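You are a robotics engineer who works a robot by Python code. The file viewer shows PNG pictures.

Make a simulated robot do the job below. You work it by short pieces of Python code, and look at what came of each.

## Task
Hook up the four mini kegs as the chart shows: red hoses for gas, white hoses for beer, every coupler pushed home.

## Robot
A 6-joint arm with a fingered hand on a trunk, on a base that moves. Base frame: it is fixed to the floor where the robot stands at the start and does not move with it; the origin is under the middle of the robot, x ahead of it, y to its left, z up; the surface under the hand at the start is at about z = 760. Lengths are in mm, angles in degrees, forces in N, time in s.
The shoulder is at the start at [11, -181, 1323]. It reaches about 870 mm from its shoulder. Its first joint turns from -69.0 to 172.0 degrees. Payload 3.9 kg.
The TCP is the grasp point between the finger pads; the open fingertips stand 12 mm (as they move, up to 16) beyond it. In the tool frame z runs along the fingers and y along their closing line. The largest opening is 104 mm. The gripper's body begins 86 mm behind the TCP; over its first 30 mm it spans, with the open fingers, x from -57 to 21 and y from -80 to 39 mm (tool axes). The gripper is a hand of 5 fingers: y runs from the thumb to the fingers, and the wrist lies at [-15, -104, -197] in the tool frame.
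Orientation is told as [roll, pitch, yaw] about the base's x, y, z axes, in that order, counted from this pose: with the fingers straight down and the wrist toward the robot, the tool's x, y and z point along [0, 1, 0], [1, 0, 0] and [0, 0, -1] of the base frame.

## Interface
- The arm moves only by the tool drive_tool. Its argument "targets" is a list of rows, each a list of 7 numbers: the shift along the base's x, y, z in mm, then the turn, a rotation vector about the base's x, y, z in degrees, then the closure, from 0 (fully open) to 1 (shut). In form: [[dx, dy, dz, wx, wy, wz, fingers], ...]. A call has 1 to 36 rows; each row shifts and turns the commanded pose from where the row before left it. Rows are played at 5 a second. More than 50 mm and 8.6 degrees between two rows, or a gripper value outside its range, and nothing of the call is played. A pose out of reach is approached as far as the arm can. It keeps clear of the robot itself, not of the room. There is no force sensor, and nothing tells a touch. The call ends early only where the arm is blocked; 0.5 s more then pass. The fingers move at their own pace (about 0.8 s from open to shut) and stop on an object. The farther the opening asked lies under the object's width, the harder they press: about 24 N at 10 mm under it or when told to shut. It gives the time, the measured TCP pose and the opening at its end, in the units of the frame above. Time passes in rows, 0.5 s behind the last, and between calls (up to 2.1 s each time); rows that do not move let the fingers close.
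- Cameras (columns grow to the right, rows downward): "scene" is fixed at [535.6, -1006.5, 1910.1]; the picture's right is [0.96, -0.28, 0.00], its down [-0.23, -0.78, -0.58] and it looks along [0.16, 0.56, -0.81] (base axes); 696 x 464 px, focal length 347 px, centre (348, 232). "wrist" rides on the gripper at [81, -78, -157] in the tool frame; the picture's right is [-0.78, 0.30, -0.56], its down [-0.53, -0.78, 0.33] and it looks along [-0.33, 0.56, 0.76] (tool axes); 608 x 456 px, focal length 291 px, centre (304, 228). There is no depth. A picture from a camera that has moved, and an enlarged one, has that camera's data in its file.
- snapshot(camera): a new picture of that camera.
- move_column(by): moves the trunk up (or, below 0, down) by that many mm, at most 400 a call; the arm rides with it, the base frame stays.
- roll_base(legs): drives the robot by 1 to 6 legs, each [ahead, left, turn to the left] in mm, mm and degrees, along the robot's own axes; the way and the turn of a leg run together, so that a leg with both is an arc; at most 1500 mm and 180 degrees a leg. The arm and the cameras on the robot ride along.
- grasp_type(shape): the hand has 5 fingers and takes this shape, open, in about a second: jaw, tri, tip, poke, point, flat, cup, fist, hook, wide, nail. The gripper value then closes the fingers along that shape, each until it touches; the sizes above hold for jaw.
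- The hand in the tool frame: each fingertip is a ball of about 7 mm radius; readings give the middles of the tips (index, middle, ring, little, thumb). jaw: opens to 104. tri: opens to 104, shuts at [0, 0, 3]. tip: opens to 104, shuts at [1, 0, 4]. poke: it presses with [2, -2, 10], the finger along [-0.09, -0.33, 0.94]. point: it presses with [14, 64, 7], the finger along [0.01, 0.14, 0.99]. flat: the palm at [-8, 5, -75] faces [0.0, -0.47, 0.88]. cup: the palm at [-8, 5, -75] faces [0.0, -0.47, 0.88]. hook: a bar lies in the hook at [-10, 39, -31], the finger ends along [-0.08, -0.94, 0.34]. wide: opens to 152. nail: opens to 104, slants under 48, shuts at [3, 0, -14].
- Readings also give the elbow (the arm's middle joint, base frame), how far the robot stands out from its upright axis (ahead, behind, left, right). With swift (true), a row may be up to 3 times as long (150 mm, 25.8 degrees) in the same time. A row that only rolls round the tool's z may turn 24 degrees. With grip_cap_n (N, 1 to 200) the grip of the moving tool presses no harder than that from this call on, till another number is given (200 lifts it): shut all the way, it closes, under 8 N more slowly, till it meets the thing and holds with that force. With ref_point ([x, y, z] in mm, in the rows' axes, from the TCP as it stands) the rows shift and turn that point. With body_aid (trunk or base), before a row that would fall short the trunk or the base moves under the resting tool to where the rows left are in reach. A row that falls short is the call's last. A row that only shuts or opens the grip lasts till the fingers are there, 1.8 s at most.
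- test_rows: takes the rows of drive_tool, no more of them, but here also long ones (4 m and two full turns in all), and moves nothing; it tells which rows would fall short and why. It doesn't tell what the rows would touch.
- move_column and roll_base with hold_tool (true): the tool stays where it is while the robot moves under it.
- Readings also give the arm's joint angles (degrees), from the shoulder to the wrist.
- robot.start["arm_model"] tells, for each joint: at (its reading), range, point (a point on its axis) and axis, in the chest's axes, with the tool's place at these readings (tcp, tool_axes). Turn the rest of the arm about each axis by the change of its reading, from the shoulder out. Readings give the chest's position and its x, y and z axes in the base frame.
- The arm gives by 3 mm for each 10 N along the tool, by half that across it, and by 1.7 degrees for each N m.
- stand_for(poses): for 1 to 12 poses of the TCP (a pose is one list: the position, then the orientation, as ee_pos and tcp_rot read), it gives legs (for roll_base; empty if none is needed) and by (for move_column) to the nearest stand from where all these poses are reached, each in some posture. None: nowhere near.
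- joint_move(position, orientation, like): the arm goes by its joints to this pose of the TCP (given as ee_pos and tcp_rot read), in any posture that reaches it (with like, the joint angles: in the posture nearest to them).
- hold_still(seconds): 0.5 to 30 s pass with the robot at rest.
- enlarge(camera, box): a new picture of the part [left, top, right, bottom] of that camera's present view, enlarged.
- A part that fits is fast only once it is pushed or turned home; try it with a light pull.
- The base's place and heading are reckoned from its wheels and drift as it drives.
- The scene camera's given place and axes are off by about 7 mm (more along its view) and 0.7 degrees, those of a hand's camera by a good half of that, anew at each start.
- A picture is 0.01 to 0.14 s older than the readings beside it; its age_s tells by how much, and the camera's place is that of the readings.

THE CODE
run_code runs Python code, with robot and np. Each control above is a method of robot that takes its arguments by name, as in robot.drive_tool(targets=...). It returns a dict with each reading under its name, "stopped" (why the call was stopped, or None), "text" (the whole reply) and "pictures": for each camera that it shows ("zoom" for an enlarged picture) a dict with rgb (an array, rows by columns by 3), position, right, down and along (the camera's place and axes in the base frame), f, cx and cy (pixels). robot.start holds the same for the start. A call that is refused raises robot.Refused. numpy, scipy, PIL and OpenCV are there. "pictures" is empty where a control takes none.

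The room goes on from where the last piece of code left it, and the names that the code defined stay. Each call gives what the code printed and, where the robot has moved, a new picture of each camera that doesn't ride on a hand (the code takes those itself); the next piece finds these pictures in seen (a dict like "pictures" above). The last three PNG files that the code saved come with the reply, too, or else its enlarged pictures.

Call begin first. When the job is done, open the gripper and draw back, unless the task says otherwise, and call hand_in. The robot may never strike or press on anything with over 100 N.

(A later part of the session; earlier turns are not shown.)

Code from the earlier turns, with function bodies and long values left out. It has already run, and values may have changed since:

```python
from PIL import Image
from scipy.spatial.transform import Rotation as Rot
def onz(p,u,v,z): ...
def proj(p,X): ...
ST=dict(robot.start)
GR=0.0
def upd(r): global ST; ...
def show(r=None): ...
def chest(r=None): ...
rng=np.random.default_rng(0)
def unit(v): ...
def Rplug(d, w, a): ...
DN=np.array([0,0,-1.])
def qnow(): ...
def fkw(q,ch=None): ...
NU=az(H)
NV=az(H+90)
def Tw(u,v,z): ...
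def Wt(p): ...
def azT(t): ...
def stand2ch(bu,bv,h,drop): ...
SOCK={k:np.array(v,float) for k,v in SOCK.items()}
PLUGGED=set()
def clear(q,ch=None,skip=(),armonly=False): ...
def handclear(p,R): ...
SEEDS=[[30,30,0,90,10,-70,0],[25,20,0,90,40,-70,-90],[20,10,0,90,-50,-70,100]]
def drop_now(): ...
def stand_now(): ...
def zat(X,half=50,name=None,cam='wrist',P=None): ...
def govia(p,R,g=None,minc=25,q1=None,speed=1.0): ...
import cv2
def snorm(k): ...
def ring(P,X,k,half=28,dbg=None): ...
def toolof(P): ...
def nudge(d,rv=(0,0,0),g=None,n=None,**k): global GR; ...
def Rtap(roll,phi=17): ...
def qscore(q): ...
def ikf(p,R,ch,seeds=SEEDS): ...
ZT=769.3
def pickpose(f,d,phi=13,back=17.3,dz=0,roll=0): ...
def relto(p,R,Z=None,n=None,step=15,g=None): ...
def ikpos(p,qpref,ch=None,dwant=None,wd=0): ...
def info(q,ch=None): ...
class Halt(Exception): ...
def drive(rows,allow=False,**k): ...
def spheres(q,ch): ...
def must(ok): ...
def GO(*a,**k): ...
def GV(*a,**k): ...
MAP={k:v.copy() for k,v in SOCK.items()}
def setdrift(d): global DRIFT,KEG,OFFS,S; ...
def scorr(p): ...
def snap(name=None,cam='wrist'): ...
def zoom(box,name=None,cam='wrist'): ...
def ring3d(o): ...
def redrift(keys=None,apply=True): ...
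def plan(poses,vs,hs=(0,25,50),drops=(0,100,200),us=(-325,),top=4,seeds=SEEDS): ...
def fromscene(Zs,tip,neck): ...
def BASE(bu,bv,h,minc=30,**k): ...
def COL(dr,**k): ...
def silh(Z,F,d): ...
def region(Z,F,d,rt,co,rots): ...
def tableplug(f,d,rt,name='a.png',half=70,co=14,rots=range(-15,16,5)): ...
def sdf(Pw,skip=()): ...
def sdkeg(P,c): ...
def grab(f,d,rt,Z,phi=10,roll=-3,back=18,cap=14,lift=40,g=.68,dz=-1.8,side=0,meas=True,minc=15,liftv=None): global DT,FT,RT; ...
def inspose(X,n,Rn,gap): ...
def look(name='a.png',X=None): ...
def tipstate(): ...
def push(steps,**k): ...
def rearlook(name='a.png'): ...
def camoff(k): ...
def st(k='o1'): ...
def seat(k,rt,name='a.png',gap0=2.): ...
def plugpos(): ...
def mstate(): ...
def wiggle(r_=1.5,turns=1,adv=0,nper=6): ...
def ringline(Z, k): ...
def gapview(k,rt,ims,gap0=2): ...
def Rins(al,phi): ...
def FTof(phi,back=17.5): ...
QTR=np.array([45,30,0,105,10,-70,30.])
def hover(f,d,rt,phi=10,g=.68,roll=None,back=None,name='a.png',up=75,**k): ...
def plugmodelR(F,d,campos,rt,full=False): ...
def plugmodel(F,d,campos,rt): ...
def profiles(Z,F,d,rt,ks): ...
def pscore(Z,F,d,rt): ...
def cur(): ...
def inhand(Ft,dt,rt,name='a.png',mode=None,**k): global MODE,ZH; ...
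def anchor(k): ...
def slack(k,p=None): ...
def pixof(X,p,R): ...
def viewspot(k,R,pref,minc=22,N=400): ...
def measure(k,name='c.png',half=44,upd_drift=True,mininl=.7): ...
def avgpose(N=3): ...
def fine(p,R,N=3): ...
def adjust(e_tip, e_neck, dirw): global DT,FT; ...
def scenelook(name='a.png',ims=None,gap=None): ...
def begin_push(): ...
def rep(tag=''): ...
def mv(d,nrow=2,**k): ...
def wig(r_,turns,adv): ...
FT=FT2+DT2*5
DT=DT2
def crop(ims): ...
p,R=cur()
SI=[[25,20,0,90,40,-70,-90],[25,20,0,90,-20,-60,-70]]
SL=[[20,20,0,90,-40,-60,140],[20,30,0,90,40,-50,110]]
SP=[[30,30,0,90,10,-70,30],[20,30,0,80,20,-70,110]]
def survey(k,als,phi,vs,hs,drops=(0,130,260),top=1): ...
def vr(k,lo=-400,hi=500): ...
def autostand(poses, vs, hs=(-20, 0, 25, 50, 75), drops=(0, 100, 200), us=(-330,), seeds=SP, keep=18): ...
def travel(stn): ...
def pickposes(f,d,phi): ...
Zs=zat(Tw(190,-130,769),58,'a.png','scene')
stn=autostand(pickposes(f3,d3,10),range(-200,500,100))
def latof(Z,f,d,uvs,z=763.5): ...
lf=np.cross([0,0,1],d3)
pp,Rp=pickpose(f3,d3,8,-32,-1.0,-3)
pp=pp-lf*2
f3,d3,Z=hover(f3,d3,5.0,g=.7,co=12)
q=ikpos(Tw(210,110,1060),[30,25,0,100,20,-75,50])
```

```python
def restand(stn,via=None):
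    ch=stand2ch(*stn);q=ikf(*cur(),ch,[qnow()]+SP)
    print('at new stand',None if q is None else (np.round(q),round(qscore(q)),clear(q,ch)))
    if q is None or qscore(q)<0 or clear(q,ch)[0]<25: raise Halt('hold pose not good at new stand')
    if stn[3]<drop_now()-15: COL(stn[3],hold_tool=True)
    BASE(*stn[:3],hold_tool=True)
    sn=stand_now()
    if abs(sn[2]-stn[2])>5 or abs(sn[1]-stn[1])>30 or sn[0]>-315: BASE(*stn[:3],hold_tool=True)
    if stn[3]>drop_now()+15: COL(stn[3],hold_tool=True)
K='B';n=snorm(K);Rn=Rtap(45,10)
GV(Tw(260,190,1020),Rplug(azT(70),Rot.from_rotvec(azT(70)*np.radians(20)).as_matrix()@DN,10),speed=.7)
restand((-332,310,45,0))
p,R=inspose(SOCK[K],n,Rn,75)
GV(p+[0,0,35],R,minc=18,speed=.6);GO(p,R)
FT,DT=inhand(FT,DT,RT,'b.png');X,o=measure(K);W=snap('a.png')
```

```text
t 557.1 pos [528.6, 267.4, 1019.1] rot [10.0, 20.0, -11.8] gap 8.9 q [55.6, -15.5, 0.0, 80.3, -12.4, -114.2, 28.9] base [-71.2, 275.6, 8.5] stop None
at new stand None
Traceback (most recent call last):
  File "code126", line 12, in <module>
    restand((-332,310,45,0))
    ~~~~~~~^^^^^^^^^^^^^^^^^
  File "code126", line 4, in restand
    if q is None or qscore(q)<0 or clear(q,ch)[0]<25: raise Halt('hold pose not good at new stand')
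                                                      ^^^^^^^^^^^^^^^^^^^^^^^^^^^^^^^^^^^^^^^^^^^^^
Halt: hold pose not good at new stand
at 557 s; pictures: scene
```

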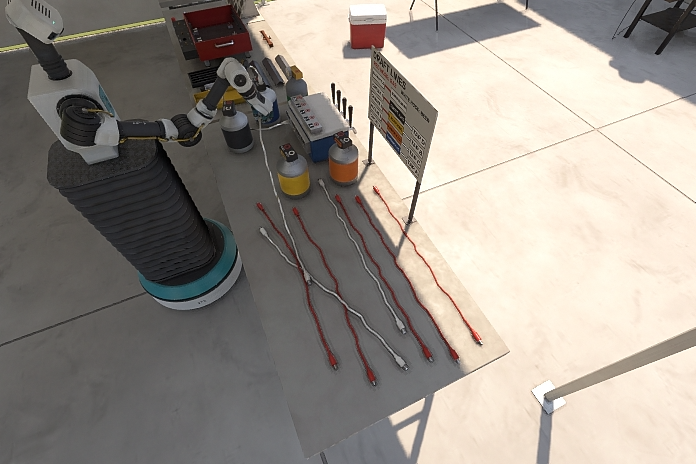

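```python
def holdpose(p,stn,qgoal=None,N=70,jit=(50,50,50)):
    sn=stand_now();chs=[chest(),stand2ch(sn[0],sn[1],sn[2],min(stn[3],sn[3])),stand2ch(stn[0],stn[1],sn[2],min(stn[3],sn[3])),stand2ch(stn[0],stn[1],(sn[2]+stn[2])/2,min(stn[3],sn[3])),stand2ch(*stn)]
    best=None;Rc=cur()[1];Rg=fkw(qgoal,chs[-1])[1] if qgoal is not None else Rc
    for i in range(N):
        Rm=Rot.from_rotvec(Rot.from_matrix(Rg@Rc.T).as_rotvec()*rng.uniform(0,1)).as_matrix()@Rc
        R=Rot.from_rotvec(rng.normal(0,.15+.35*i/N,3)).as_matrix()@Rm;pp=p+rng.uniform(-1,1,3)*jit
        q=qnow();sc=99;q0=None
        for ch in chs:
            q=ikf(pp,R,ch,[q,[30,30,0,90,10,-70,q[6]]])
            if q is None: sc=-99;break
            q0=q if q0 is None else q0;sc=min(sc,qscore(q),(clear(q,ch)[0]-25)/1.5)
            if sc<0: break
        if sc>0:
            val=min(sc,20)-np.degrees(Rot.from_matrix(R@Rm.T).magnitude())*.1-np.linalg.norm(pp-p)*.03
            if best is None or val>best[0]: best=(val,sc,pp,R,q0)
    return best
def carry(p,stn,qgoal=None,**k):
    b=holdpose(p,stn,qgoal,**k)
    if b is None:
        sn=stand_now();mid=tuple((np.array(sn)+stn)/2)
        if abs(sn[2]-stn[2])<8 and abs(sn[1]-stn[1])<60: raise Halt('no hold pose')
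        print('two hops');carry(p,mid,qgoal,**k);return carry(p,stn,qgoal,**k)
    print('hold',Wt(b[2]),'score',round(b[1]));GV(b[2],b[3],q1=b[4],speed=.7);restand(stn)
_govia0=govia
def govia(p,R,g=None,minc=25,q1=None,speed=1.0):
    if q1 is None: q1=ikf(p,R,chest(),[qnow()]+SEEDS)
    if q1 is None or qscore(q1)<-4: print('bad target posture',q1);return False
    return _govia0(p,R,g,minc,q1,speed)
stn=(-332,310,45,0);p,R=inspose(SOCK[K],n,Rn,75);qg=ikf(p,R,stand2ch(*stn),SP[1:])
carry(Tw(280,150,1000),stn,qg)
GV(p+[0,0,35],R,minc=18,speed=.6);GO(p,R)
FT,DT=inhand(FT,DT,RT,'b.png');X,o=measure(K);W=snap('a.png')
```

```text
two hops
two hops
hold [ 240.3  135.5 1026.9] score 10
t 559.5 pos [516.9, 209.5, 1028.7] rot [52.1, 26.4, 2.3] gap 9.0 q [42.4, 14.8, 0.0, 98.7, 52.9, -104.2, 58.1] base [-71.2, 275.6, 8.5] stop None
at new stand (array([ 27.,  40.,   0., 106.,  69., -87.,  66.]), 26, (40, 'kegl', 6))
stand (-332, 283, 0.3, 75.0) None
stand (-329, 293, 11.0, 77.0) None
hold [268.7 197.6 976.4] score 20
t 565.1 pos [532.8, 275.4, 976.9] rot [53.2, 42.6, -28.2] gap 8.7 q [25.2, 16.8, 0.0, 108.2, 36.4, -92.8, 96.1] base [-69.9, 286.0, 19.2] stop None
at new stand (array([  5.,  45.,   0., 115.,  50., -70., 113.]), 23, (61, 'kegl', 5))
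stand (-329, 293, 11.0, 50.0) None
stand (-332, 299, 22.5, 52.0) None
two hops
hold [312.  195.4 992.8] score 15
t 571.1 pos [581.3, 280.6, 992.5] rot [24.5, 61.1, -62.5] gap 9.6 q [29.8, 34.9, 0.0, 94.4, 54.3, -99.0, 121.8] base [-73.0, 292.0, 30.7] stop None
at new stand (array([ -0.,  69.,   0., 101.,  80., -66., 131.]), 21, (56, 'kegl', 5))
stand (-332, 299, 22.5, 26.0) None
stand (-334, 306, 33.6, 29.0) None
two hops
Traceback (most recent call last):
  File "code127", line 22, in carry
    print('two hops');carry(p,mid,qgoal,**k);return carry(p,stn,qgoal,**k)
                                                    ~~~~~^^^^^^^^^^^^^^^^^
  File "code127", line 22, in carry
    print('two hops');carry(p,mid,qgoal,**k);return carry(p,stn,qgoal,**k)
                                                    ~~~~~^^^^^^^^^^^^^^^^^
  File "code127", line 22, in carry
    print('two hops');carry(p,mid,qgoal,**k);return carry(p,stn,qgoal,**k)
                      ~~~~~^^^^^^^^^^^^^^^^^
  File "code127", line 21, in carry
    if abs(sn[2]-stn[2])<8 and abs(sn[1]-stn[1])<60: raise Halt('no hold pose')
                                                     ^^^^^^^^^^^^^^^^^^^^^^^^^^
Halt: no hold pose
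at 576 s; pictures: scene
```

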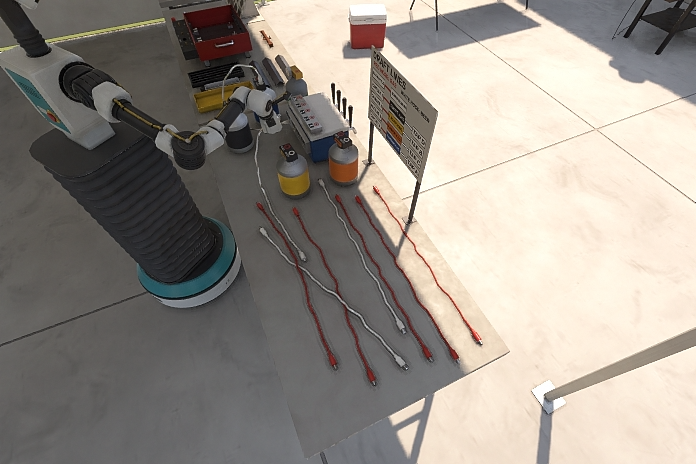

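```python
def chk(poses,seeds=None):
    q=qnow()
    for p,R in poses:
        q=ikf(p,R,chest(),[q]+(seeds or SP));print('  ',None if q is None else (np.round(q),round(qscore(q)),clear(q,armonly=True),handclear(p,R)[:2]))
        if q is None: return
chk([inspose(SOCK[K],n,Rn,g_) for g_ in (75,-16)])
p,R=inspose(SOCK[K],n,Rn,75)
GV(p+[0,0,35],R,minc=18,speed=.6);GO(p,R)
FT,DT=inhand(FT,DT,RT,'b.png');X,o=measure(K);W=snap('a.png')
```

```text
(array([ 24.,  20.,   0.,  78.,  23., -94., 129.]), 19, (65, 'kegs', 13), [(76, 'table', 9), (80, 'kegs', 11)])
   (array([ 49.,  20.,   0.,  36.,  18., -79., 116.]), 11, (92, 'kegs', 11), [(10, 'box', 5), (38, 'man', 7)])
t 577.6 pos [562.2, 376.8, 878.8] rot [6.5, 45.2, -86.6] gap 9.1 q [24.6, 21.8, 0.0, 84.6, 24.2, -100.0, 131.3] base [-76.4, 297.7, 41.8] stop None
t 578.4 pos [560.7, 379.2, 843.9] rot [5.4, 44.9, -86.7] gap 9.0 q [24.5, 20.1, 0.0, 78.8, 22.6, -95.2, 128.8] base [-76.4, 297.7, 41.8] stop None
inhand F [20.8 -2.4  7.5] phi 8.6 yaw -6.2 score 0.61 axis@pinch [-0.1 -0.1  4.3] back 21.3 tips y -1.3 gap 9.0 | alt [(0.61, 0.0, 0.0), (0.61, 0.0, 0.0), (0.61, 0.0, 0.1)]
socket B [670.3 386.3 842.4] vs map [ 0.8 -9.9  1.1] z-based [ 1.1 -9.5  0. ] inl 1.0 elev 15
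at 578 s; pictures: scene, b.png, c.png, a.png
```

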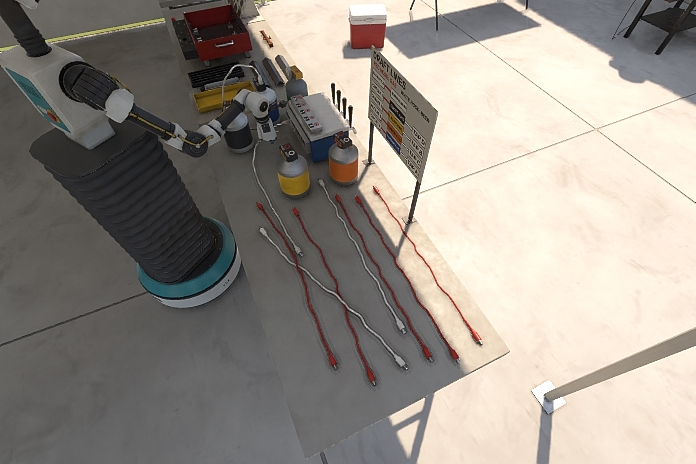

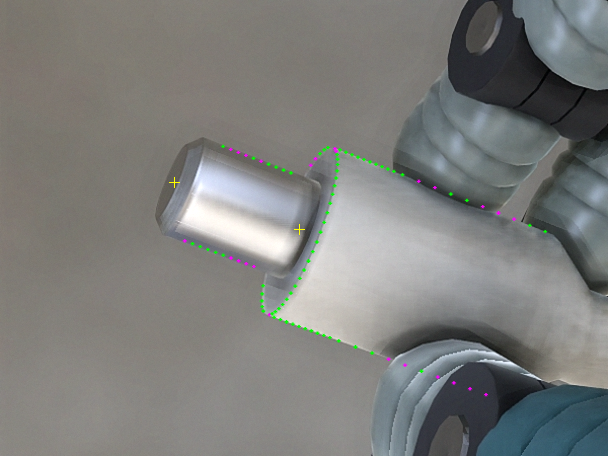

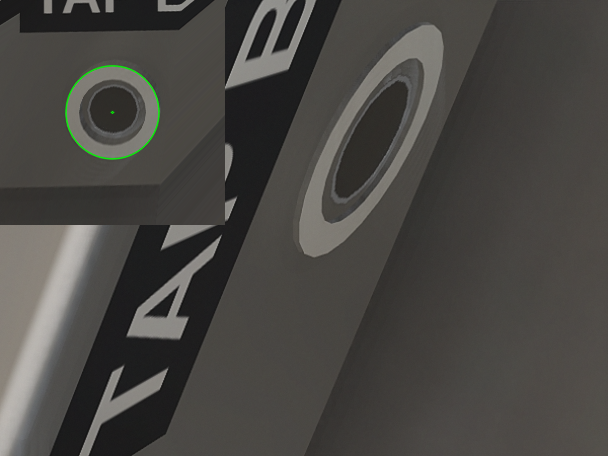

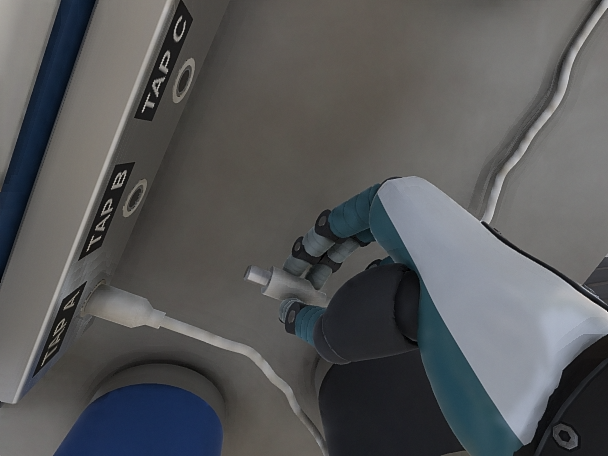

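```python
def sockavg(k,N=4):
    XX=[]
    for i in range(N):
        if i: drive([[*map(float,n*2),0,0,0,float(GR)],[*map(float,-n*2),0,0,0,float(GR)]])
        Z=zat(SOCK[k],50);o=ring(Z,SOCK[k],k)
        if o is None or o['inl']<.6: raise Halt('ring lost')
        pz,Rz=toolof(Z);XX.append(ring3d(o)+.7*(cur()[0]-pz))
    X=np.mean(XX,0);print('socket avg',X,'dz',round(X[2]-MAP[k][2],1),'sd',np.std(XX,0));return X
def enter():
    begin_push();g,df,sd=rep('start')
    mv(-n*(g+1),grip_cap_n=30);rep();mv(-n*4);g,df,sd=rep()
    if df>3.2: wig(1.5,1,0);g,df,sd=rep('wiggled')
    return g,df
def drivehome(maxdef=9,lim=-19.5):
    last=None
    for i in range(10):
        wig(1.5,1,2.5 if last is None or last<6 else 1.5);g,df,sd=rep()
        if np.linalg.norm(sd)>2.2: pass
        if df>maxdef or g<lim: break
        last=df
    return g,df
XS=sockavg(K);XS[2]=.5*(XS[2]+MAP[K][2])
p,R=inspose(XS,n,Rn,14);GO(p,R,step=15)
FT,DT=inhand(FT,DT,RT,None,tilts=(-3,0,3),deps=(-2,0,2),co=0)
p,R=inspose(XS,n,Rn,3);fine(p,R)
g,df=enter();Z=rearlook('a.png')
if df<3.5: drivehome();Z=rearlook('b.png')
```

```text
socket avg [669.4 385.7 842.5] dz 1.2 sd [0.3 0.2 0.5]
t 582.2 pos [621.6, 376.2, 844.7] rot [2.9, 44.6, -90.1] gap 8.4 q [38.2, 21.0, 0.0, 56.2, 21.6, -89.4, 122.5] base [-76.4, 297.7, 41.8] stop None
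inhand F [20.9 -2.9  8. ] phi 9.5 yaw -7.1 score 0.61 axis@pinch [-0.2 -0.3  4.5] back 21.5 tips y -1.3 gap 8.4 | alt [(0.61, -0.0, 0.1), (0.61, 0.0, 0.0), (0.61, 0.0, 0.0)]
  fine [10.1  0.4  0.7] [-0.   0.4 -1.3]
  start tip 2.8 deficit 0.0 side [ 0.1 -0.8  0.3] lat [ 0.3 -2.1  0.8] gap 9.5 idx [ 9.4 11.   4.1] th [  0.6 -14.    3.3]
   tip -2.0 deficit -1.0 side [-0.1  0.8 -0. ] lat [ 0.1 -0.5  0.5] gap 9.4 idx [ 9.4 11.   4.1] th [  0.3 -12.9   4. ]
   tip -4.6 deficit 0.4 side [-0.1  1.  -0.5] lat [ 0.  -0.2 -0. ] gap 8.4 idx [ 9.4 11.   4.1] th [  0.3 -12.9   4. ]
px/mm 9.8
   tip -5.2 deficit 2.3 side [-0.1  1.  -0.4] lat [ 0.  -0.2  0.1] gap 8.5 idx [10.4 10.9  4.5] th [ -1.1 -13.4   3.2]
   tip -9.4 deficit 0.6 side [ 0.  -0.1 -0.7] lat [ 0.2 -1.3 -0.2] gap 7.6 idx [ 7.9 10.6  3.8] th [ -1.1 -13.4   3.2]
   tip -11.4 deficit 1.1 side [-0.1  0.8 -1. ] lat [ 0.1 -0.4 -0.6] gap 7.7 idx [ 7.9 10.6  3.8] th [ -2.5 -12.9   3.6]
   tip -12.2 deficit 2.8 side [-0.2  1.1 -0.7] lat [ 0.1 -0.4 -0.4] gap 9.1 idx [7.7 9.6 3.4] th [ -2.5 -12.9   3.6]
   tip -13.9 deficit 3.6 side [-0.1  0.5 -0.2] lat [ 0.1 -0.9  0.1] gap 7.8 idx [7.5 9.6 3.8] th [ -3.4 -12.9   3.1]
   tip -16.4 deficit 3.6 side [-0.1  0.9  0.7] lat [ 0.1 -0.5  1.2] gap 9.0 idx [ 4.4 10.9  4. ] th [ -1.4 -12.9   3.6]
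   tip -17.4 deficit 5.1 side [-0.1  0.5 -0.9] lat [ 0.1 -0.9 -0.6] gap 8.6 idx [ 6.8 12.   4. ] th [ -1.4 -12.9   3.6]
   tip -19.2 deficit 5.8 side [-0.   0.3 -1.2] lat [ 0.2 -1.1 -1.1] gap 7.6 idx [9.1 9.7 3.4] th [ -5.  -13.    2.5]
   tip -22.6 deficit 4.9 side [-0.1  0.4 -2.1] lat [ 0.2 -1.1 -2. ] gap 8.1 idx [9.1 9.7 3.4] th [ -7.8 -13.2   1.6]
px/mm 9.8
at 604 s; pictures: scene, a.png, b.png
```

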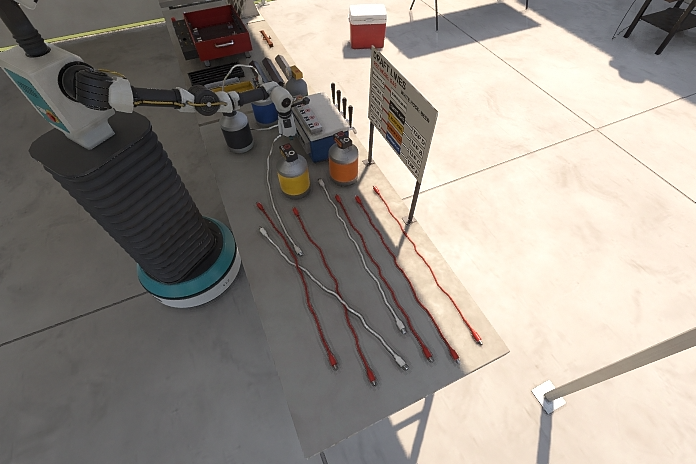

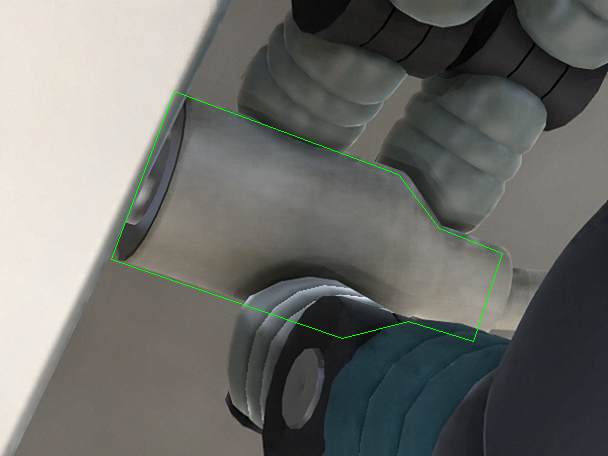

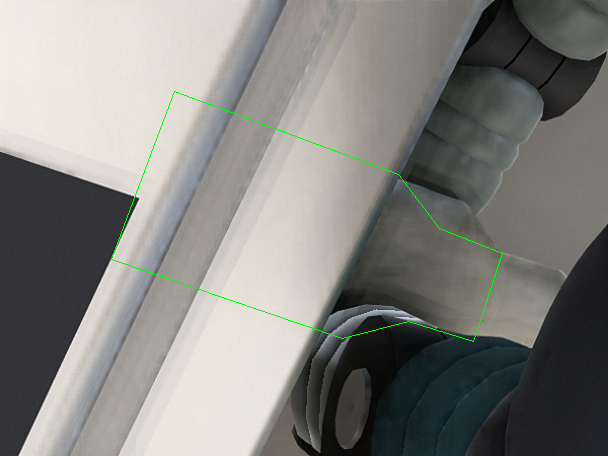

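```python
def seatcrop(k,name='a.png',ims=None):
    nn=snorm(k);Z=zat(SOCK[k]+nn*12,50);u,v=proj(Z,SOCK[k]+nn*5)
    im=cv2.getRectSubPix(np.asarray(Z['rgb']).astype(np.float32),(300,280),(float(u),float(v)));im=np.clip(im*min(3,240/np.percentile(im,95)),0,255).astype(np.uint8)
    im=cv2.resize(im,None,fx=1.6,fy=1.6,interpolation=cv2.INTER_CUBIC)
    if ims is not None: ims.append(im)
    else: Image.fromarray(im).save(name)
    return Z
def release_tap(df):
    mv(n*(df+4),3);nudge([0,0,0],g=.7);p,R=cur();nudge(-R[:,2]*32+n*6,n=3);nudge(n*42+[0,0,5],n=3)
release_tap(5);Z=seatcrop(K);W=snap('b.png')
```

```text
at 609 s; pictures: scene, a.png, b.png
```

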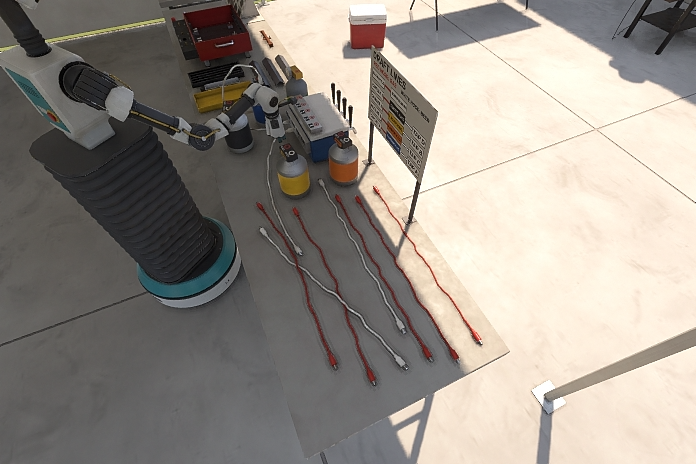

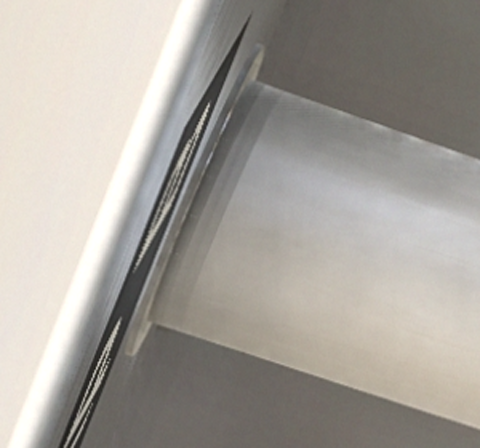

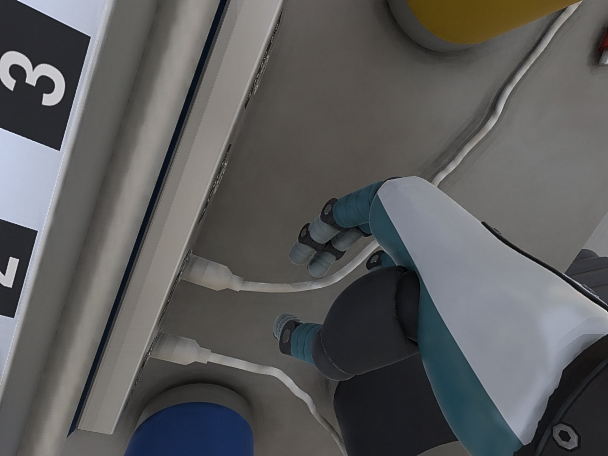

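```python
PLUGGED.add('B')
GO(cur()[0]+n*15+[0,0,70],step=25)
q=ikpos(Tw(330,250,1150),[35,35,0,95,20,-75,70]);GV(*fkw(q),q1=q)
Zs=zoom([300,165,400,265],'a.png','scene')
o=plan([(Tw(420,-260,771),Rplug(azT(90),DN,8)),(Tw(400,-400,790),Rplug(azT(90),DN,8)),(Tw(420,-165,771),Rplug(azT(90),DN,8)),(Tw(420,-190,855),Rplug(azT(90),DN,8))],range(-400,200,100),hs=(0,25,50),drops=(100,200,300),seeds=SP)
```

```text
t 609.5 pos [586.7, 346.6, 944.1] rot [2.5, 44.4, -92.0] gap 31.4 q [30.5, 28.6, 0.0, 85.3, 31.7, -109.2, 134.6] base [-76.4, 297.7, 41.8] stop None
t 613.5 pos [591.1, 338.3, 1149.1] rot [26.6, -19.3, -6.7] gap 31.4 q [19.5, 38.9, 0.0, 121.6, 9.1, -83.9, 64.2] base [-76.4, 297.7, 41.8] stop None
   (21.3, 22, (42, 'kegl', 15), (-325, -100, 25, 200), [[36, 31, 81, 23, -72, 22], [23, 55, 82, 48, -63, 22], [42, 17, 78, 9, -75, 24], [46, 23, 85, 14, -87, 24]])
   (21.3, 27, (42, 'kegl', 15), (-325, 0, 25, 200), [[31, 45, 77, 39, -66, 18], [23, 63, 67, 64, -57, 6], [36, 32, 80, 24, -72, 22], [40, 39, 86, 31, -82, 24]])
   (20.7, 21, (45, 'kegl', 15), (-325, -300, 50, 100), [[17, 35, 73, 12, -58, 49], [-18, 63, 88, 31, -42, 70], [31, 22, 61, 0, -58, 48], [29, 29, 78, 7, -73, 47]])
   (15.8, 16, (42, 'kegl', 15), (-325, -100, 25, 100), [[35, 24, 56, 19, -54, 15], [27, 41, 60, 40, -53, 7], [40, 14, 53, 6, -54, 21], [39, 18, 69, 11, -69, 21]])
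at 614 s; pictures: scene, a.png
```

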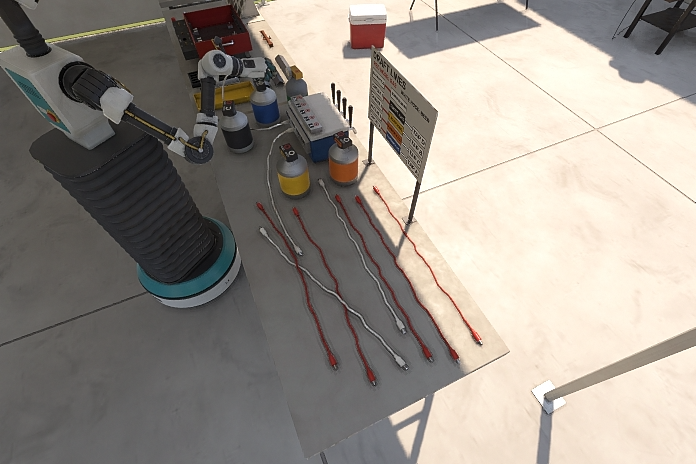

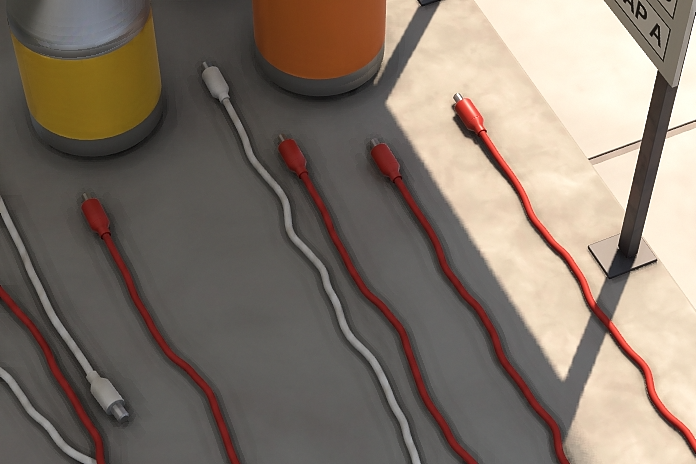

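```python
for uv in [(250,160),(285,205),(291,233),(318,268),(340,318)]: print(Wt(onz(Zs,*uv,763.5)))
print(Wt(onz(Zs,333,240,763.5)),Wt(onz(Zs,360,285,763.5)))
hp=onz(Zs,291,233,763.5)
travel((-332,-50,25,200))
Rv=Rplug(azT(90),Rot.from_rotvec(azT(90)*np.radians(-3)).as_matrix()@DN,5)
GV(hp-NV*35+[0,0,90],Rv,g=.82)
Z=zat(hp,90,'a.png');print(proj(Z,hp));redrift(['aG','aB','lG','lB'],apply=False)
```

```text
[ 421.8 -131.8  763.5]
[ 430.1 -195.8  763.5]
[ 422.  -228.3  763.5]
[ 428.1 -275.   763.5]
[ 423.3 -333.2  763.5]
[ 453.5 -251.6  763.5] [ 454.4 -307.9  763.5]
stand (-334, 306, 33.6, 0.0) None
t 616.5 pos [661.6, 397.6, 1335.8] rot [18.6, -42.7, 11.6] gap 31.4 q [45.2, 29.4, 0.0, 105.6, 9.5, -70.4, 29.8] base [-76.5, 297.7, 41.8] stop None
stand (-334, -58, 24.9, 0.0) None
stand (-334, -58, 24.9, 200.0) None
t 626.3 pos [753.2, -157.7, 853.1] rot [4.7, -3.0, 8.3] gap 18.6 q [40.8, 38.1, 0.0, 84.7, 26.2, -79.5, 20.8] base [-24.8, -62.1, 33.0] stop None
[310.6 239.4]
at 626 s; pictures: scene, a.png
```

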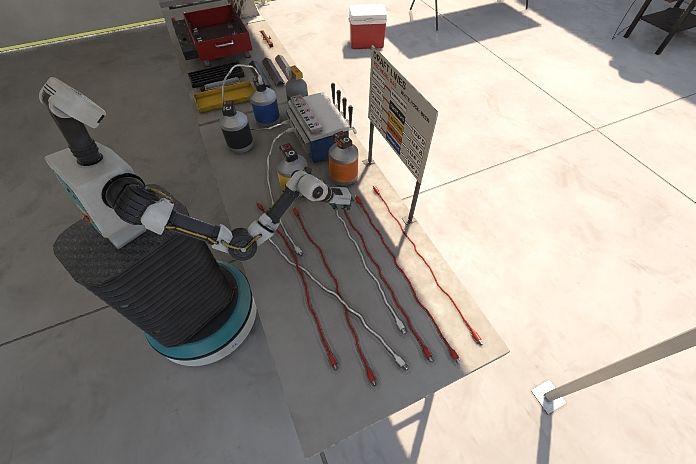

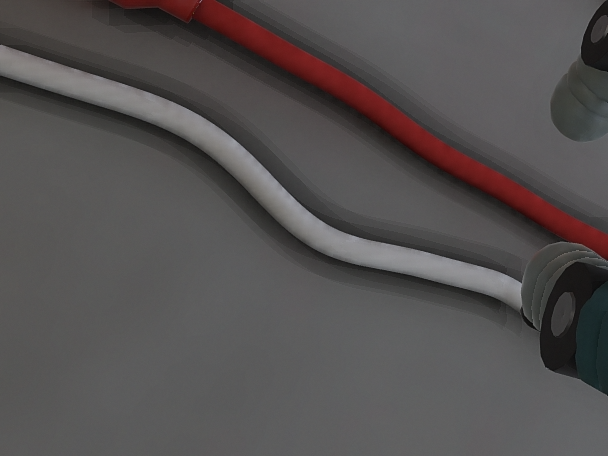

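```python
hp=onz(Z,345,247,763.5);print(Wt(hp),Wt(onz(Z,415,137,763.5)))
pp=np.array([hp[0],hp[1],772.3]);relto(pp+[0,0,20],Rv,Z);relto(pp,Rv,step=8);print(toolof(snap())[0]-pp)
nudge([0,0,0],g=1.,grip_cap_n=8);print(ST['finger_gap'],ST['fingertips'])
nudge([0,0,6],n=2);Z=zat(cur()[0],70,'a.png');print(ST['finger_gap'])
nudge(-NV*130-NU*45,n=10);print(ST['finger_gap']);nudge([0,0,-5],n=2);nudge([0,0,0],g=.8);nudge([0,0,70],n=3)
Zs=zoom([290,165,500,400],'b.png','scene');W=snap('c.png')
```

```text
[ 424.1 -236.7  763.5] [ 458.9 -240.9  763.5]
[-0.  -0.1  1. ]
0.3 [[8.8, 5.3, 5.8], [-7.6, 6.6, 5.3], [-25.2, -7.1, -53.6], [-35.6, -8.2, -62.3], [0.6, -11.2, 4.8]]
0.3
0.3
at 638 s; pictures: scene, a.png, b.png, c.png
```

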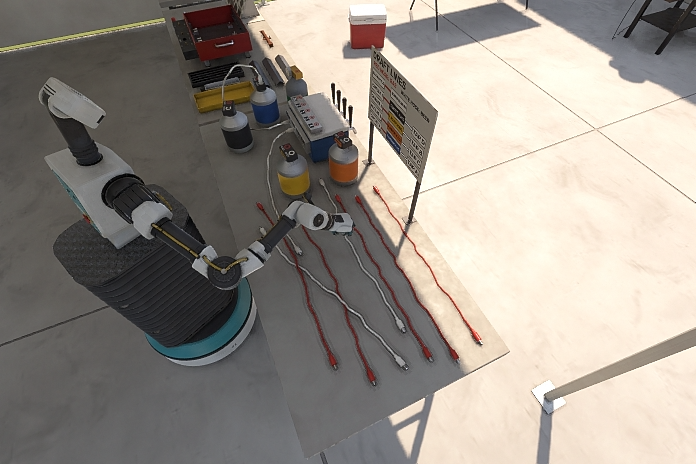

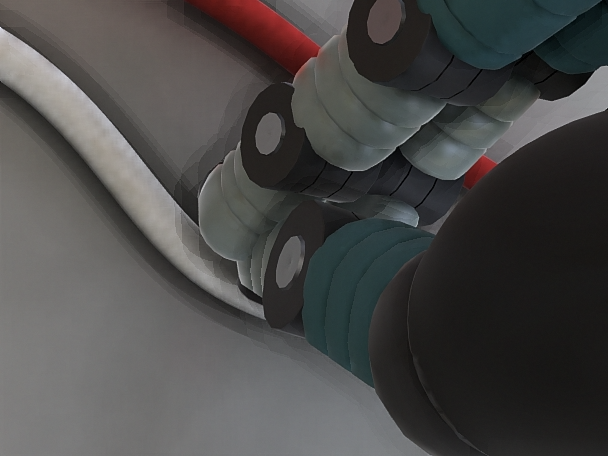

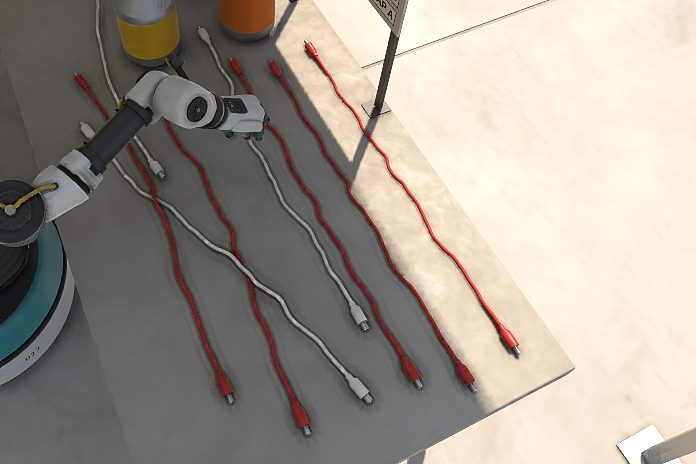

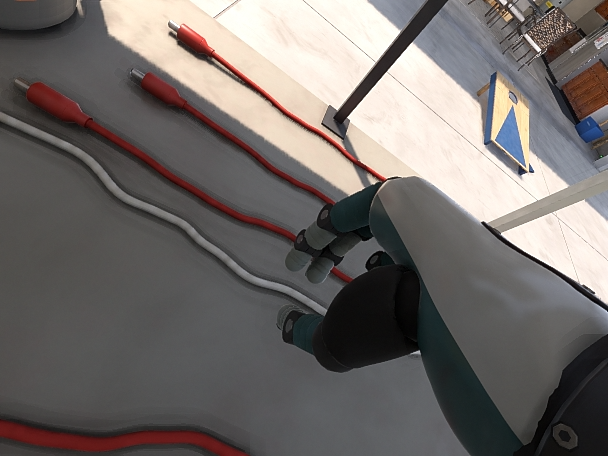

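```python
GV(pp+[0,0,25],Rv,g=.82);relto(pp+[0,0,-.7],Rv,step=8);print(toolof(snap())[0]-pp)
nudge([0,0,0],g=1.,grip_cap_n=15);print(ST['finger_gap'],ST['fingertips'])
nudge(-NV*40-NU*12,n=5);print(ST['finger_gap'],Wt(cur()[0]))
Zs=zoom([300,165,400,265],'b.png','scene');W=snap('c.png')
```

```text
t 639.4 pos [750.4, -130.5, 798.0] rot [4.7, -3.1, 8.5] gap 19.4 q [38.1, 32.0, 0.0, 81.3, 20.5, -73.1, 20.4] base [-24.8, -62.0, 33.0] stop None
[ 0.5 -0.   1.1]
0.0 [[9.8, 0.9, 3.3], [-8.3, 4.8, 4.0], [-25.0, -6.9, -55.9], [-36.4, -7.8, -62.7], [1.5, -11.1, 4.0]]
0.0 [ 411.2 -279.1  773.7]
at 644 s; pictures: scene, b.png, c.png
```

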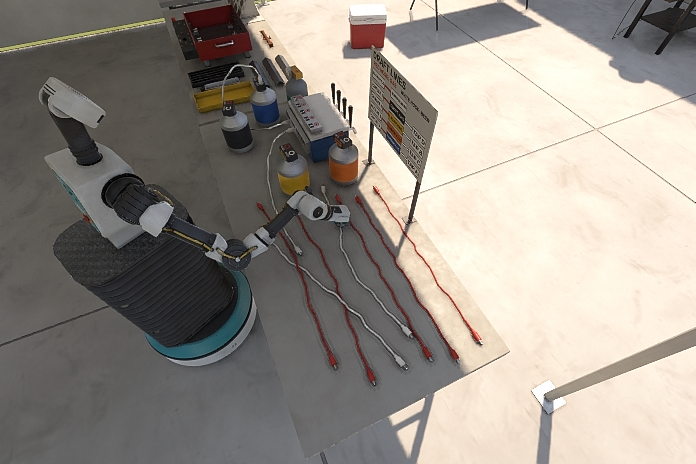

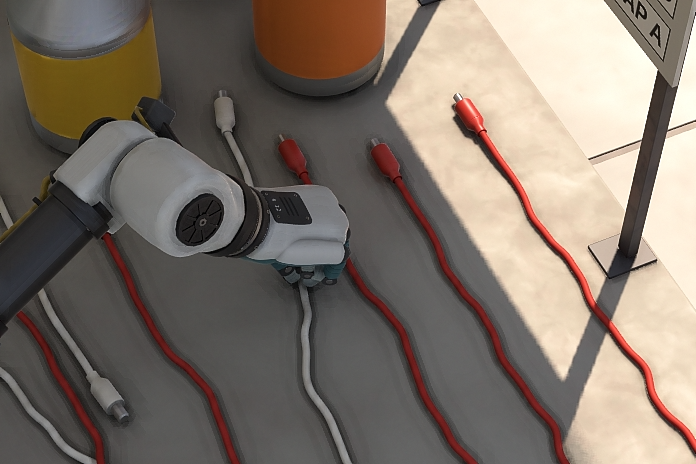

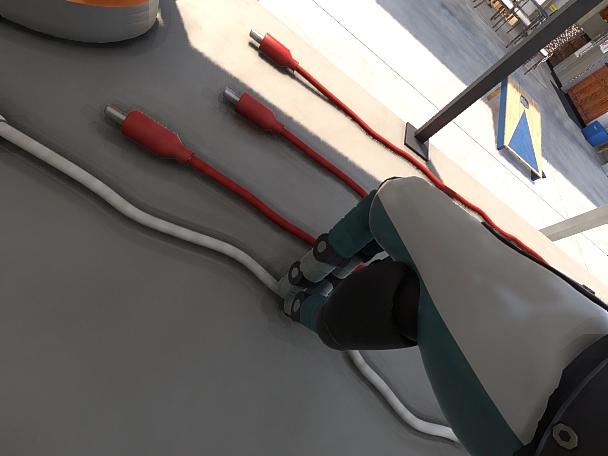

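```python
nudge(-NV*105-NU*22,n=10);upd(robot.hold_still(seconds=1));nudge([0,0,4],n=3);nudge([0,0,0],g=.8);nudge([0,0,90],n=4)
Zs=zoom([300,165,400,265],'b.png','scene');W=snap('c.png')
```

```text
at 651 s; pictures: scene, b.png, c.png
```

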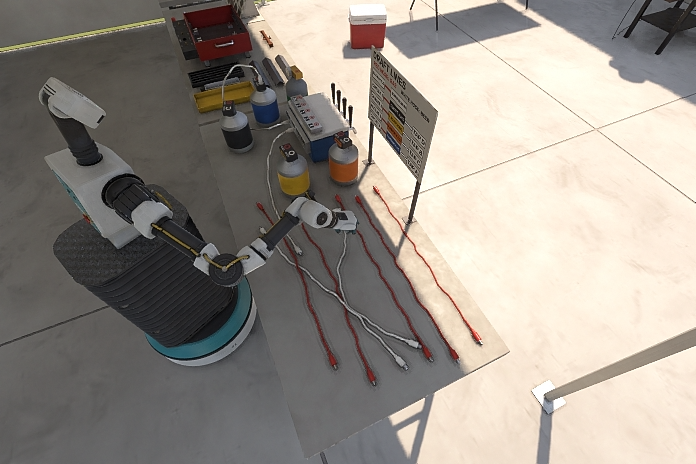

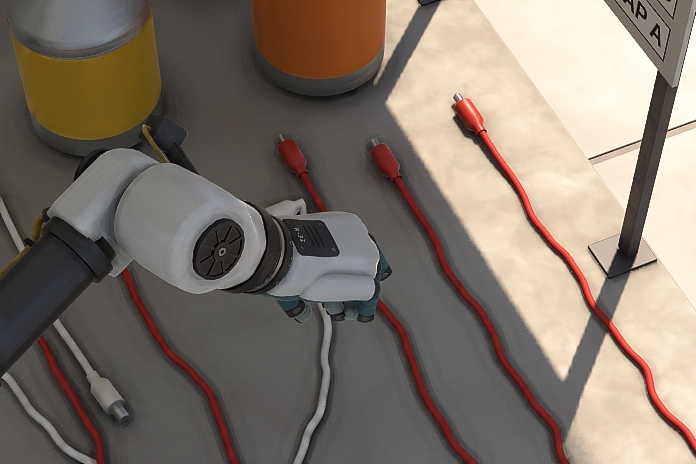

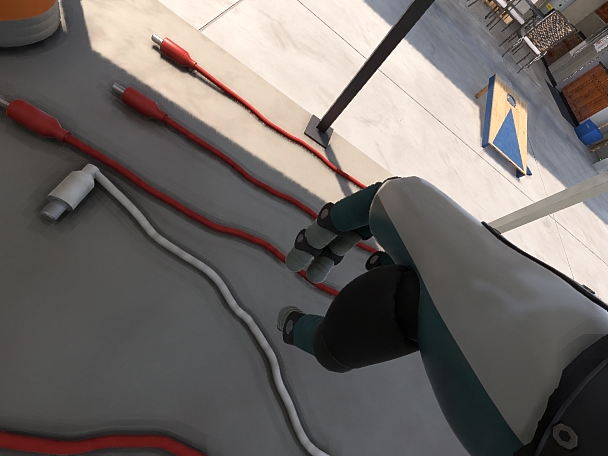

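```python
t_=onz(W,48,216,ZT);n_=onz(W,92,170,ZT);d4=unit(t_-n_);f4=t_-d4*13
f4,d4,Z=tableplug(f4,d4,5.0,'a.png')
pp,Rp=pickpose(f4,d4,175,15,-1.8,3);print(handclear(pp,Rp))
f5=Tw(365,-165,ZT)
for a5 in (125,135):
    p5,R5=pickpose(f5,azT(a5),175,15,-1.8,3);print(a5,handclear(p5,R5))
    o=plan([(pp,Rp),(p5,R5)],range(-100,600,100),hs=(-20,0,25),drops=(100,200,300),seeds=SP[1:],top=2)
```

```text
plug [ 404.9 -211.   769.3] az -176.3 contrast 0.63 score 0.42 free-fit z 768.8 tilt -0.5
Traceback (most recent call last):
  File "code136", line 2, in <module>
    f4,d4,Z=tableplug(f4,d4,5.0,'a.png')
            ~~~~~~~~~^^^^^^^^^^^^^^^^^^^
  File "code74", line 24, in tableplug
    if q<.45: raise Halt('poor plug fit')
              ^^^^^^^^^^^^^^^^^^^^^^^^^^^
Halt: poor plug fit
at 651 s; pictures: a.png
```

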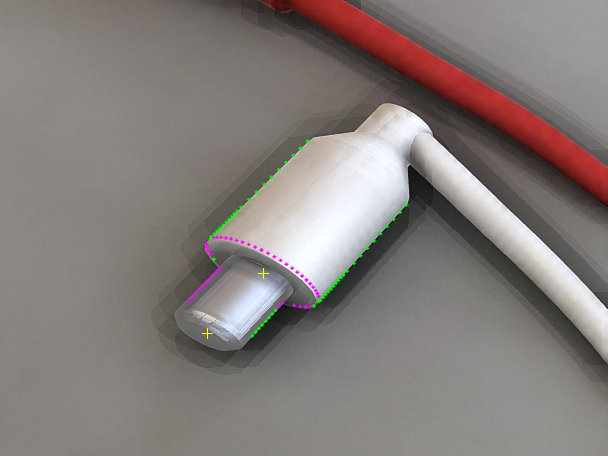

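```python
f4=Tw(404,-211,ZT);d4=azT(-176.3)
pp,Rp=pickpose(f4,d4,175,14,-1.8,3);print(handclear(pp,Rp))
f5=Tw(365,-165,ZT)
for a5 in (120,135):
    p5,R5=pickpose(f5,azT(a5),175,14,-1.8,3);print(a5,handclear(p5,R5))
    o=plan([(pp,Rp),(p5,R5)],range(-100,600,100),hs=(-20,0,25),drops=(100,200,300),seeds=SP[1:],top=2)
```

```text
[(8, 'kega', 12), (31, 'table', 8), (38, 'kegl', 0)]
120 [(26, 'kega', 0), (31, 'table', 8), (58, 'kegl', 4)]
135 [(23, 'kega', 0), (31, 'table', 8), (51, 'kegl', 1)]
at 651 s; pictures: none, as the robot has not moved
```

```python
nudge([0,0,0],g=.97);ft=np.array(ST['fingertips']);print(ft[[0,1,4]])
nk=f4-d4*36
def tcp_for_index(pt,z=773.6):
    p=pt-Rv@ft[0];p[2]=z;return p
pts=[tcp_for_index(nk+azT(a)*35) for a in (226,212,198,184,170,158,148)]
GV(pts[0]+[0,0,25],Rv);relto(pts[0],Rv,step=8)
drive([[*map(float,(b_-a)/2),0,0,0,float(GR)] for a,b_ in zip(pts[:-1],pts[1:]) for _ in range(2)])
nudge(-NU*5-NV*5+[0,0,25],n=3);nudge([0,0,0],g=.84)
GO(Tw(425,-300,850),Rv);W=snap('a.png')
```

```text
[[ 8.4  8.   3.8]
 [-8.7  8.4  4. ]
 [ 0.1 -9.   3. ]]
t 654.2 pos [736.2, -140.4, 798.7] rot [5.1, -2.8, 8.1] gap 2.4 q [34.3, 34.7, 0.0, 86.1, 22.8, -74.2, 23.3] base [-24.8, -62.0, 33.0] stop None
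t 660.9 pos [761.7, -193.7, 851.1] rot [4.9, -3.0, 8.2] gap 15.5 q [39.2, 43.3, 0.0, 82.2, 31.9, -75.8, 19.5] base [-24.8, -62.1, 33.0] stop None
at 661 s; pictures: scene, a.png
```

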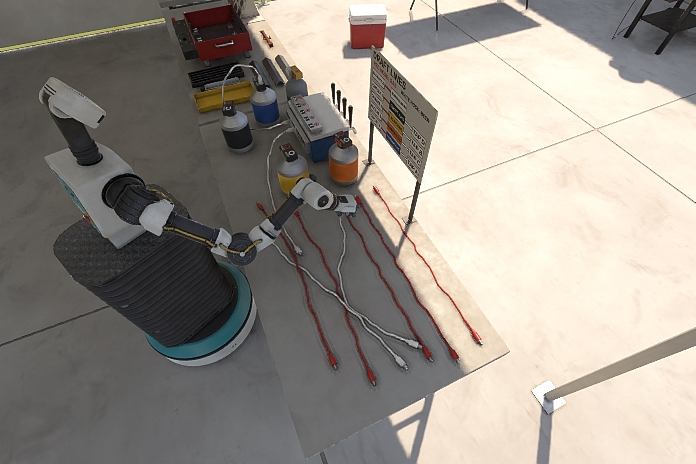

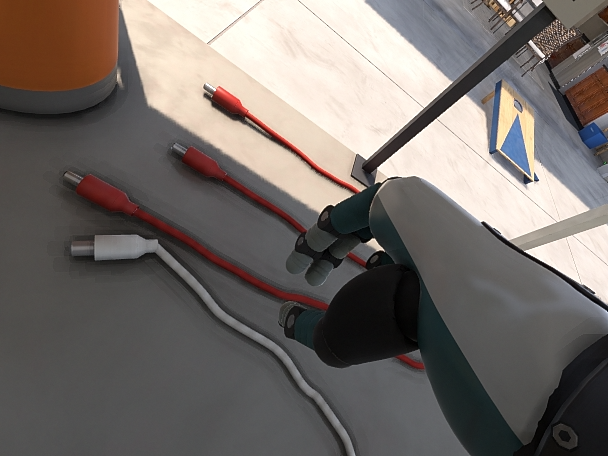

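```python
t_=onz(W,72,249,ZT);n_=onz(W,158,245,ZT);d4=unit(t_-n_);f4=t_-d4*13
f4,d4,Z=tableplug(f4,d4,5.0,'a.png')
latof(W,f4,d4,[(105,195),(131,209)],769);latof(W,f4,d4,[(145,215),(165,227),(190,240)])
chk(pickposes(f4,d4,10))
```

```text
plug [ 419.8 -172.2  769.3] az 124.0 contrast 0.87 score 0.62 free-fit z 769.5 tilt -0.1
s -5.6 left -43.9
s -22.8 left -32.3
s -32.9 left -30.0
s -47.3 left -19.1
s -66.2 left -6.7
hand [(31, 'table', 8), (94, 'kega', 9), (101, 'kegl', 12)]
   (array([ 49.,  32.,   0.,  61.,  49., -72., -22.]), 36, (105, 'table', 18), [(31, 'table', 8), (94, 'kega', 9)])
   (array([ 58.,  36.,   0.,  60.,  49., -81., -21.]), 32, (145, 'table', 18), [(106, 'kega', 9), (116, 'table', 8)])
at 661 s; pictures: a.png
```

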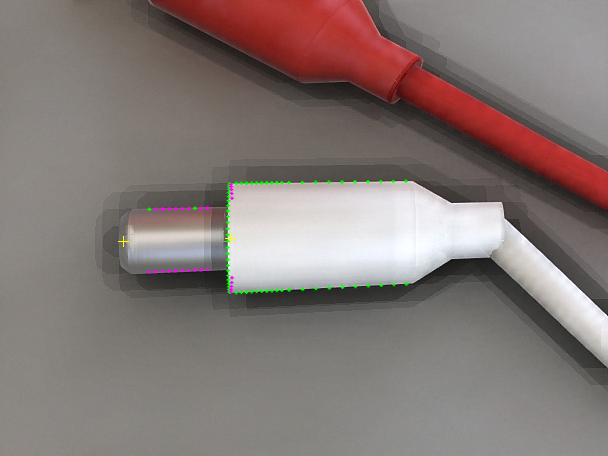

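```python
import inspect,time
show()
print(stand_now(),PLUGGED)
```

```text
t 660.9 pos [761.7, -193.7, 851.1] rot [4.9, -3.0, 8.2] gap 15.5 q [39.2, 43.3, 0.0, 82.2, 31.9, -75.8, 19.5] base [-24.8, -62.1, 33.0] stop None
(-334, -58, 24.9, 200.0) {'pB', 'A', 'B'}
at 661 s; pictures: none, as the robot has not moved
```

```python
print(SP,SI,SL,QTR)
S1=snap('a.png','scene');Z=snap('b.png')
```

```text
[[30, 30, 0, 90, 10, -70, 30], [20, 30, 0, 80, 20, -70, 110]] [[25, 20, 0, 90, 40, -70, -90], [25, 20, 0, 90, -20, -60, -70]] [[20, 20, 0, 90, -40, -60, 140], [20, 30, 0, 90, 40, -50, 110]] [ 45.  30.   0. 105.  10. -70.  30.]
at 661 s; pictures: a.png, b.png
```

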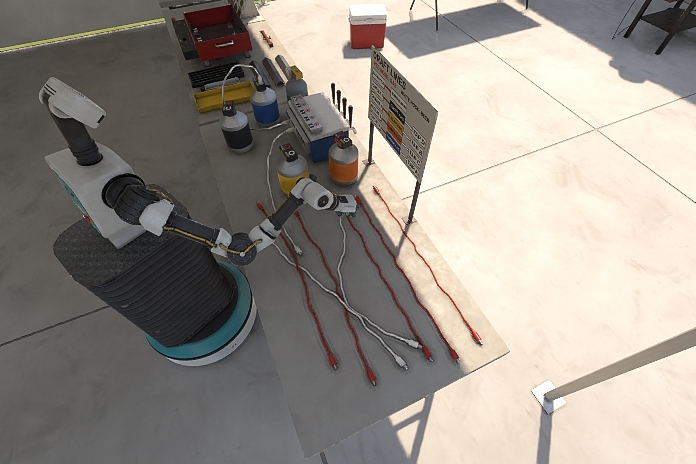

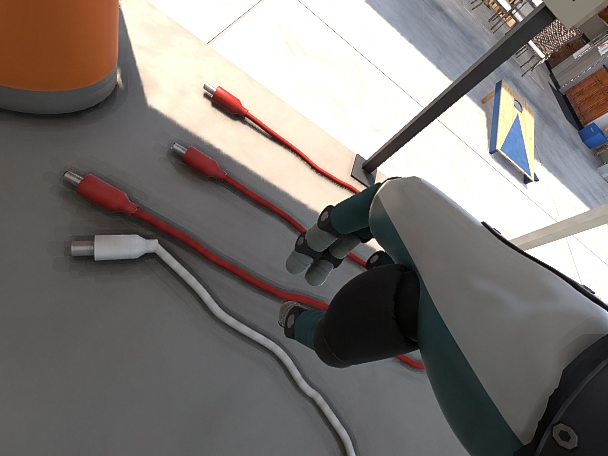

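```python
f4,d4,Z=hover(f4,d4,5.0,g=.72)
Z2=snap('b.png')
```

```text
t 662.6 pos [765.6, -100.1, 845.4] rot [10.0, -3.0, 42.1] gap 27.5 q [56.6, 35.0, 0.0, 61.9, 48.9, -80.4, -20.0] base [-24.8, -62.1, 33.0] stop None
plug [ 418.2 -172.7  769.3] az 123.9 contrast 0.87 score 0.7 free-fit z 768.9 tilt -0.3
at 663 s; pictures: scene, a.png, b.png
```

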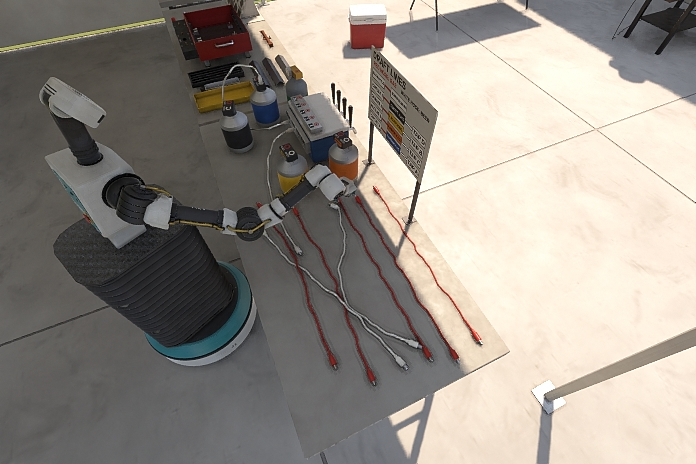

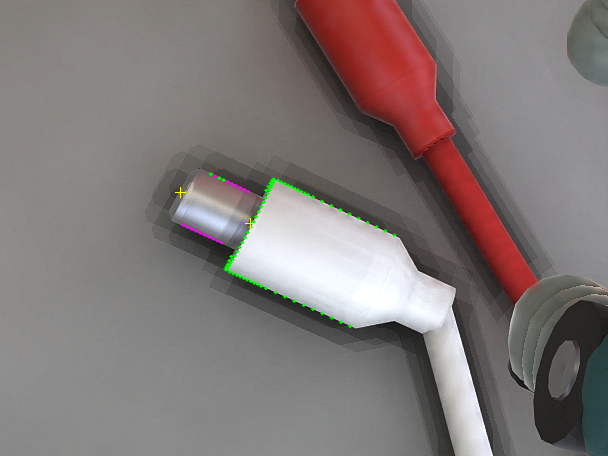

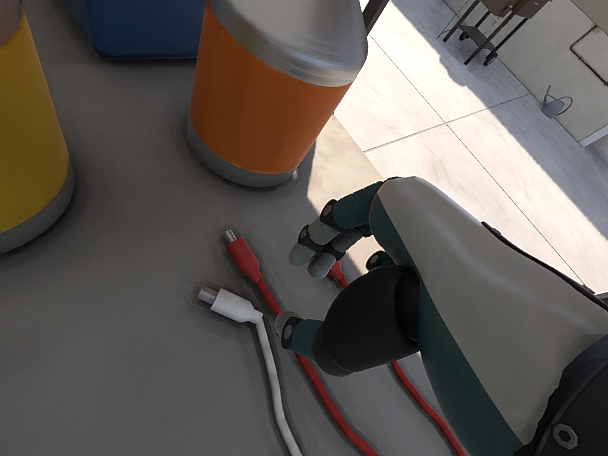

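```python
grab(f4,d4,5.0,Z,back=20.5,cap=12,g=.72,side=-3)
Z2=snap('c.png')
```

```text
plug [ 419.9 -172.1  769.3] az 123.9 contrast 0.7 score 0.65 free-fit z 769.4 tilt -0.2
err [-1.2  0.3  3.8]
gap 20.7 [[8.0, 15.8, 2.8], [-9.4, 17.0, 2.3]] [0.1, -10.4, 0.8]
gap 20.1
inhand F [20.   1.6  8.3] phi 10.5 yaw -4.6 score 0.56 axis@pinch [0.1 3.2 4.6] back 20.3 tips y 3.0 gap 20.1 | alt [(0.56, -0.0, 0.0), (0.56, -0.1, 0.0), (0.56, 0.1, 0.1)]
at 668 s; pictures: scene, a.png, b.png, c.png
```

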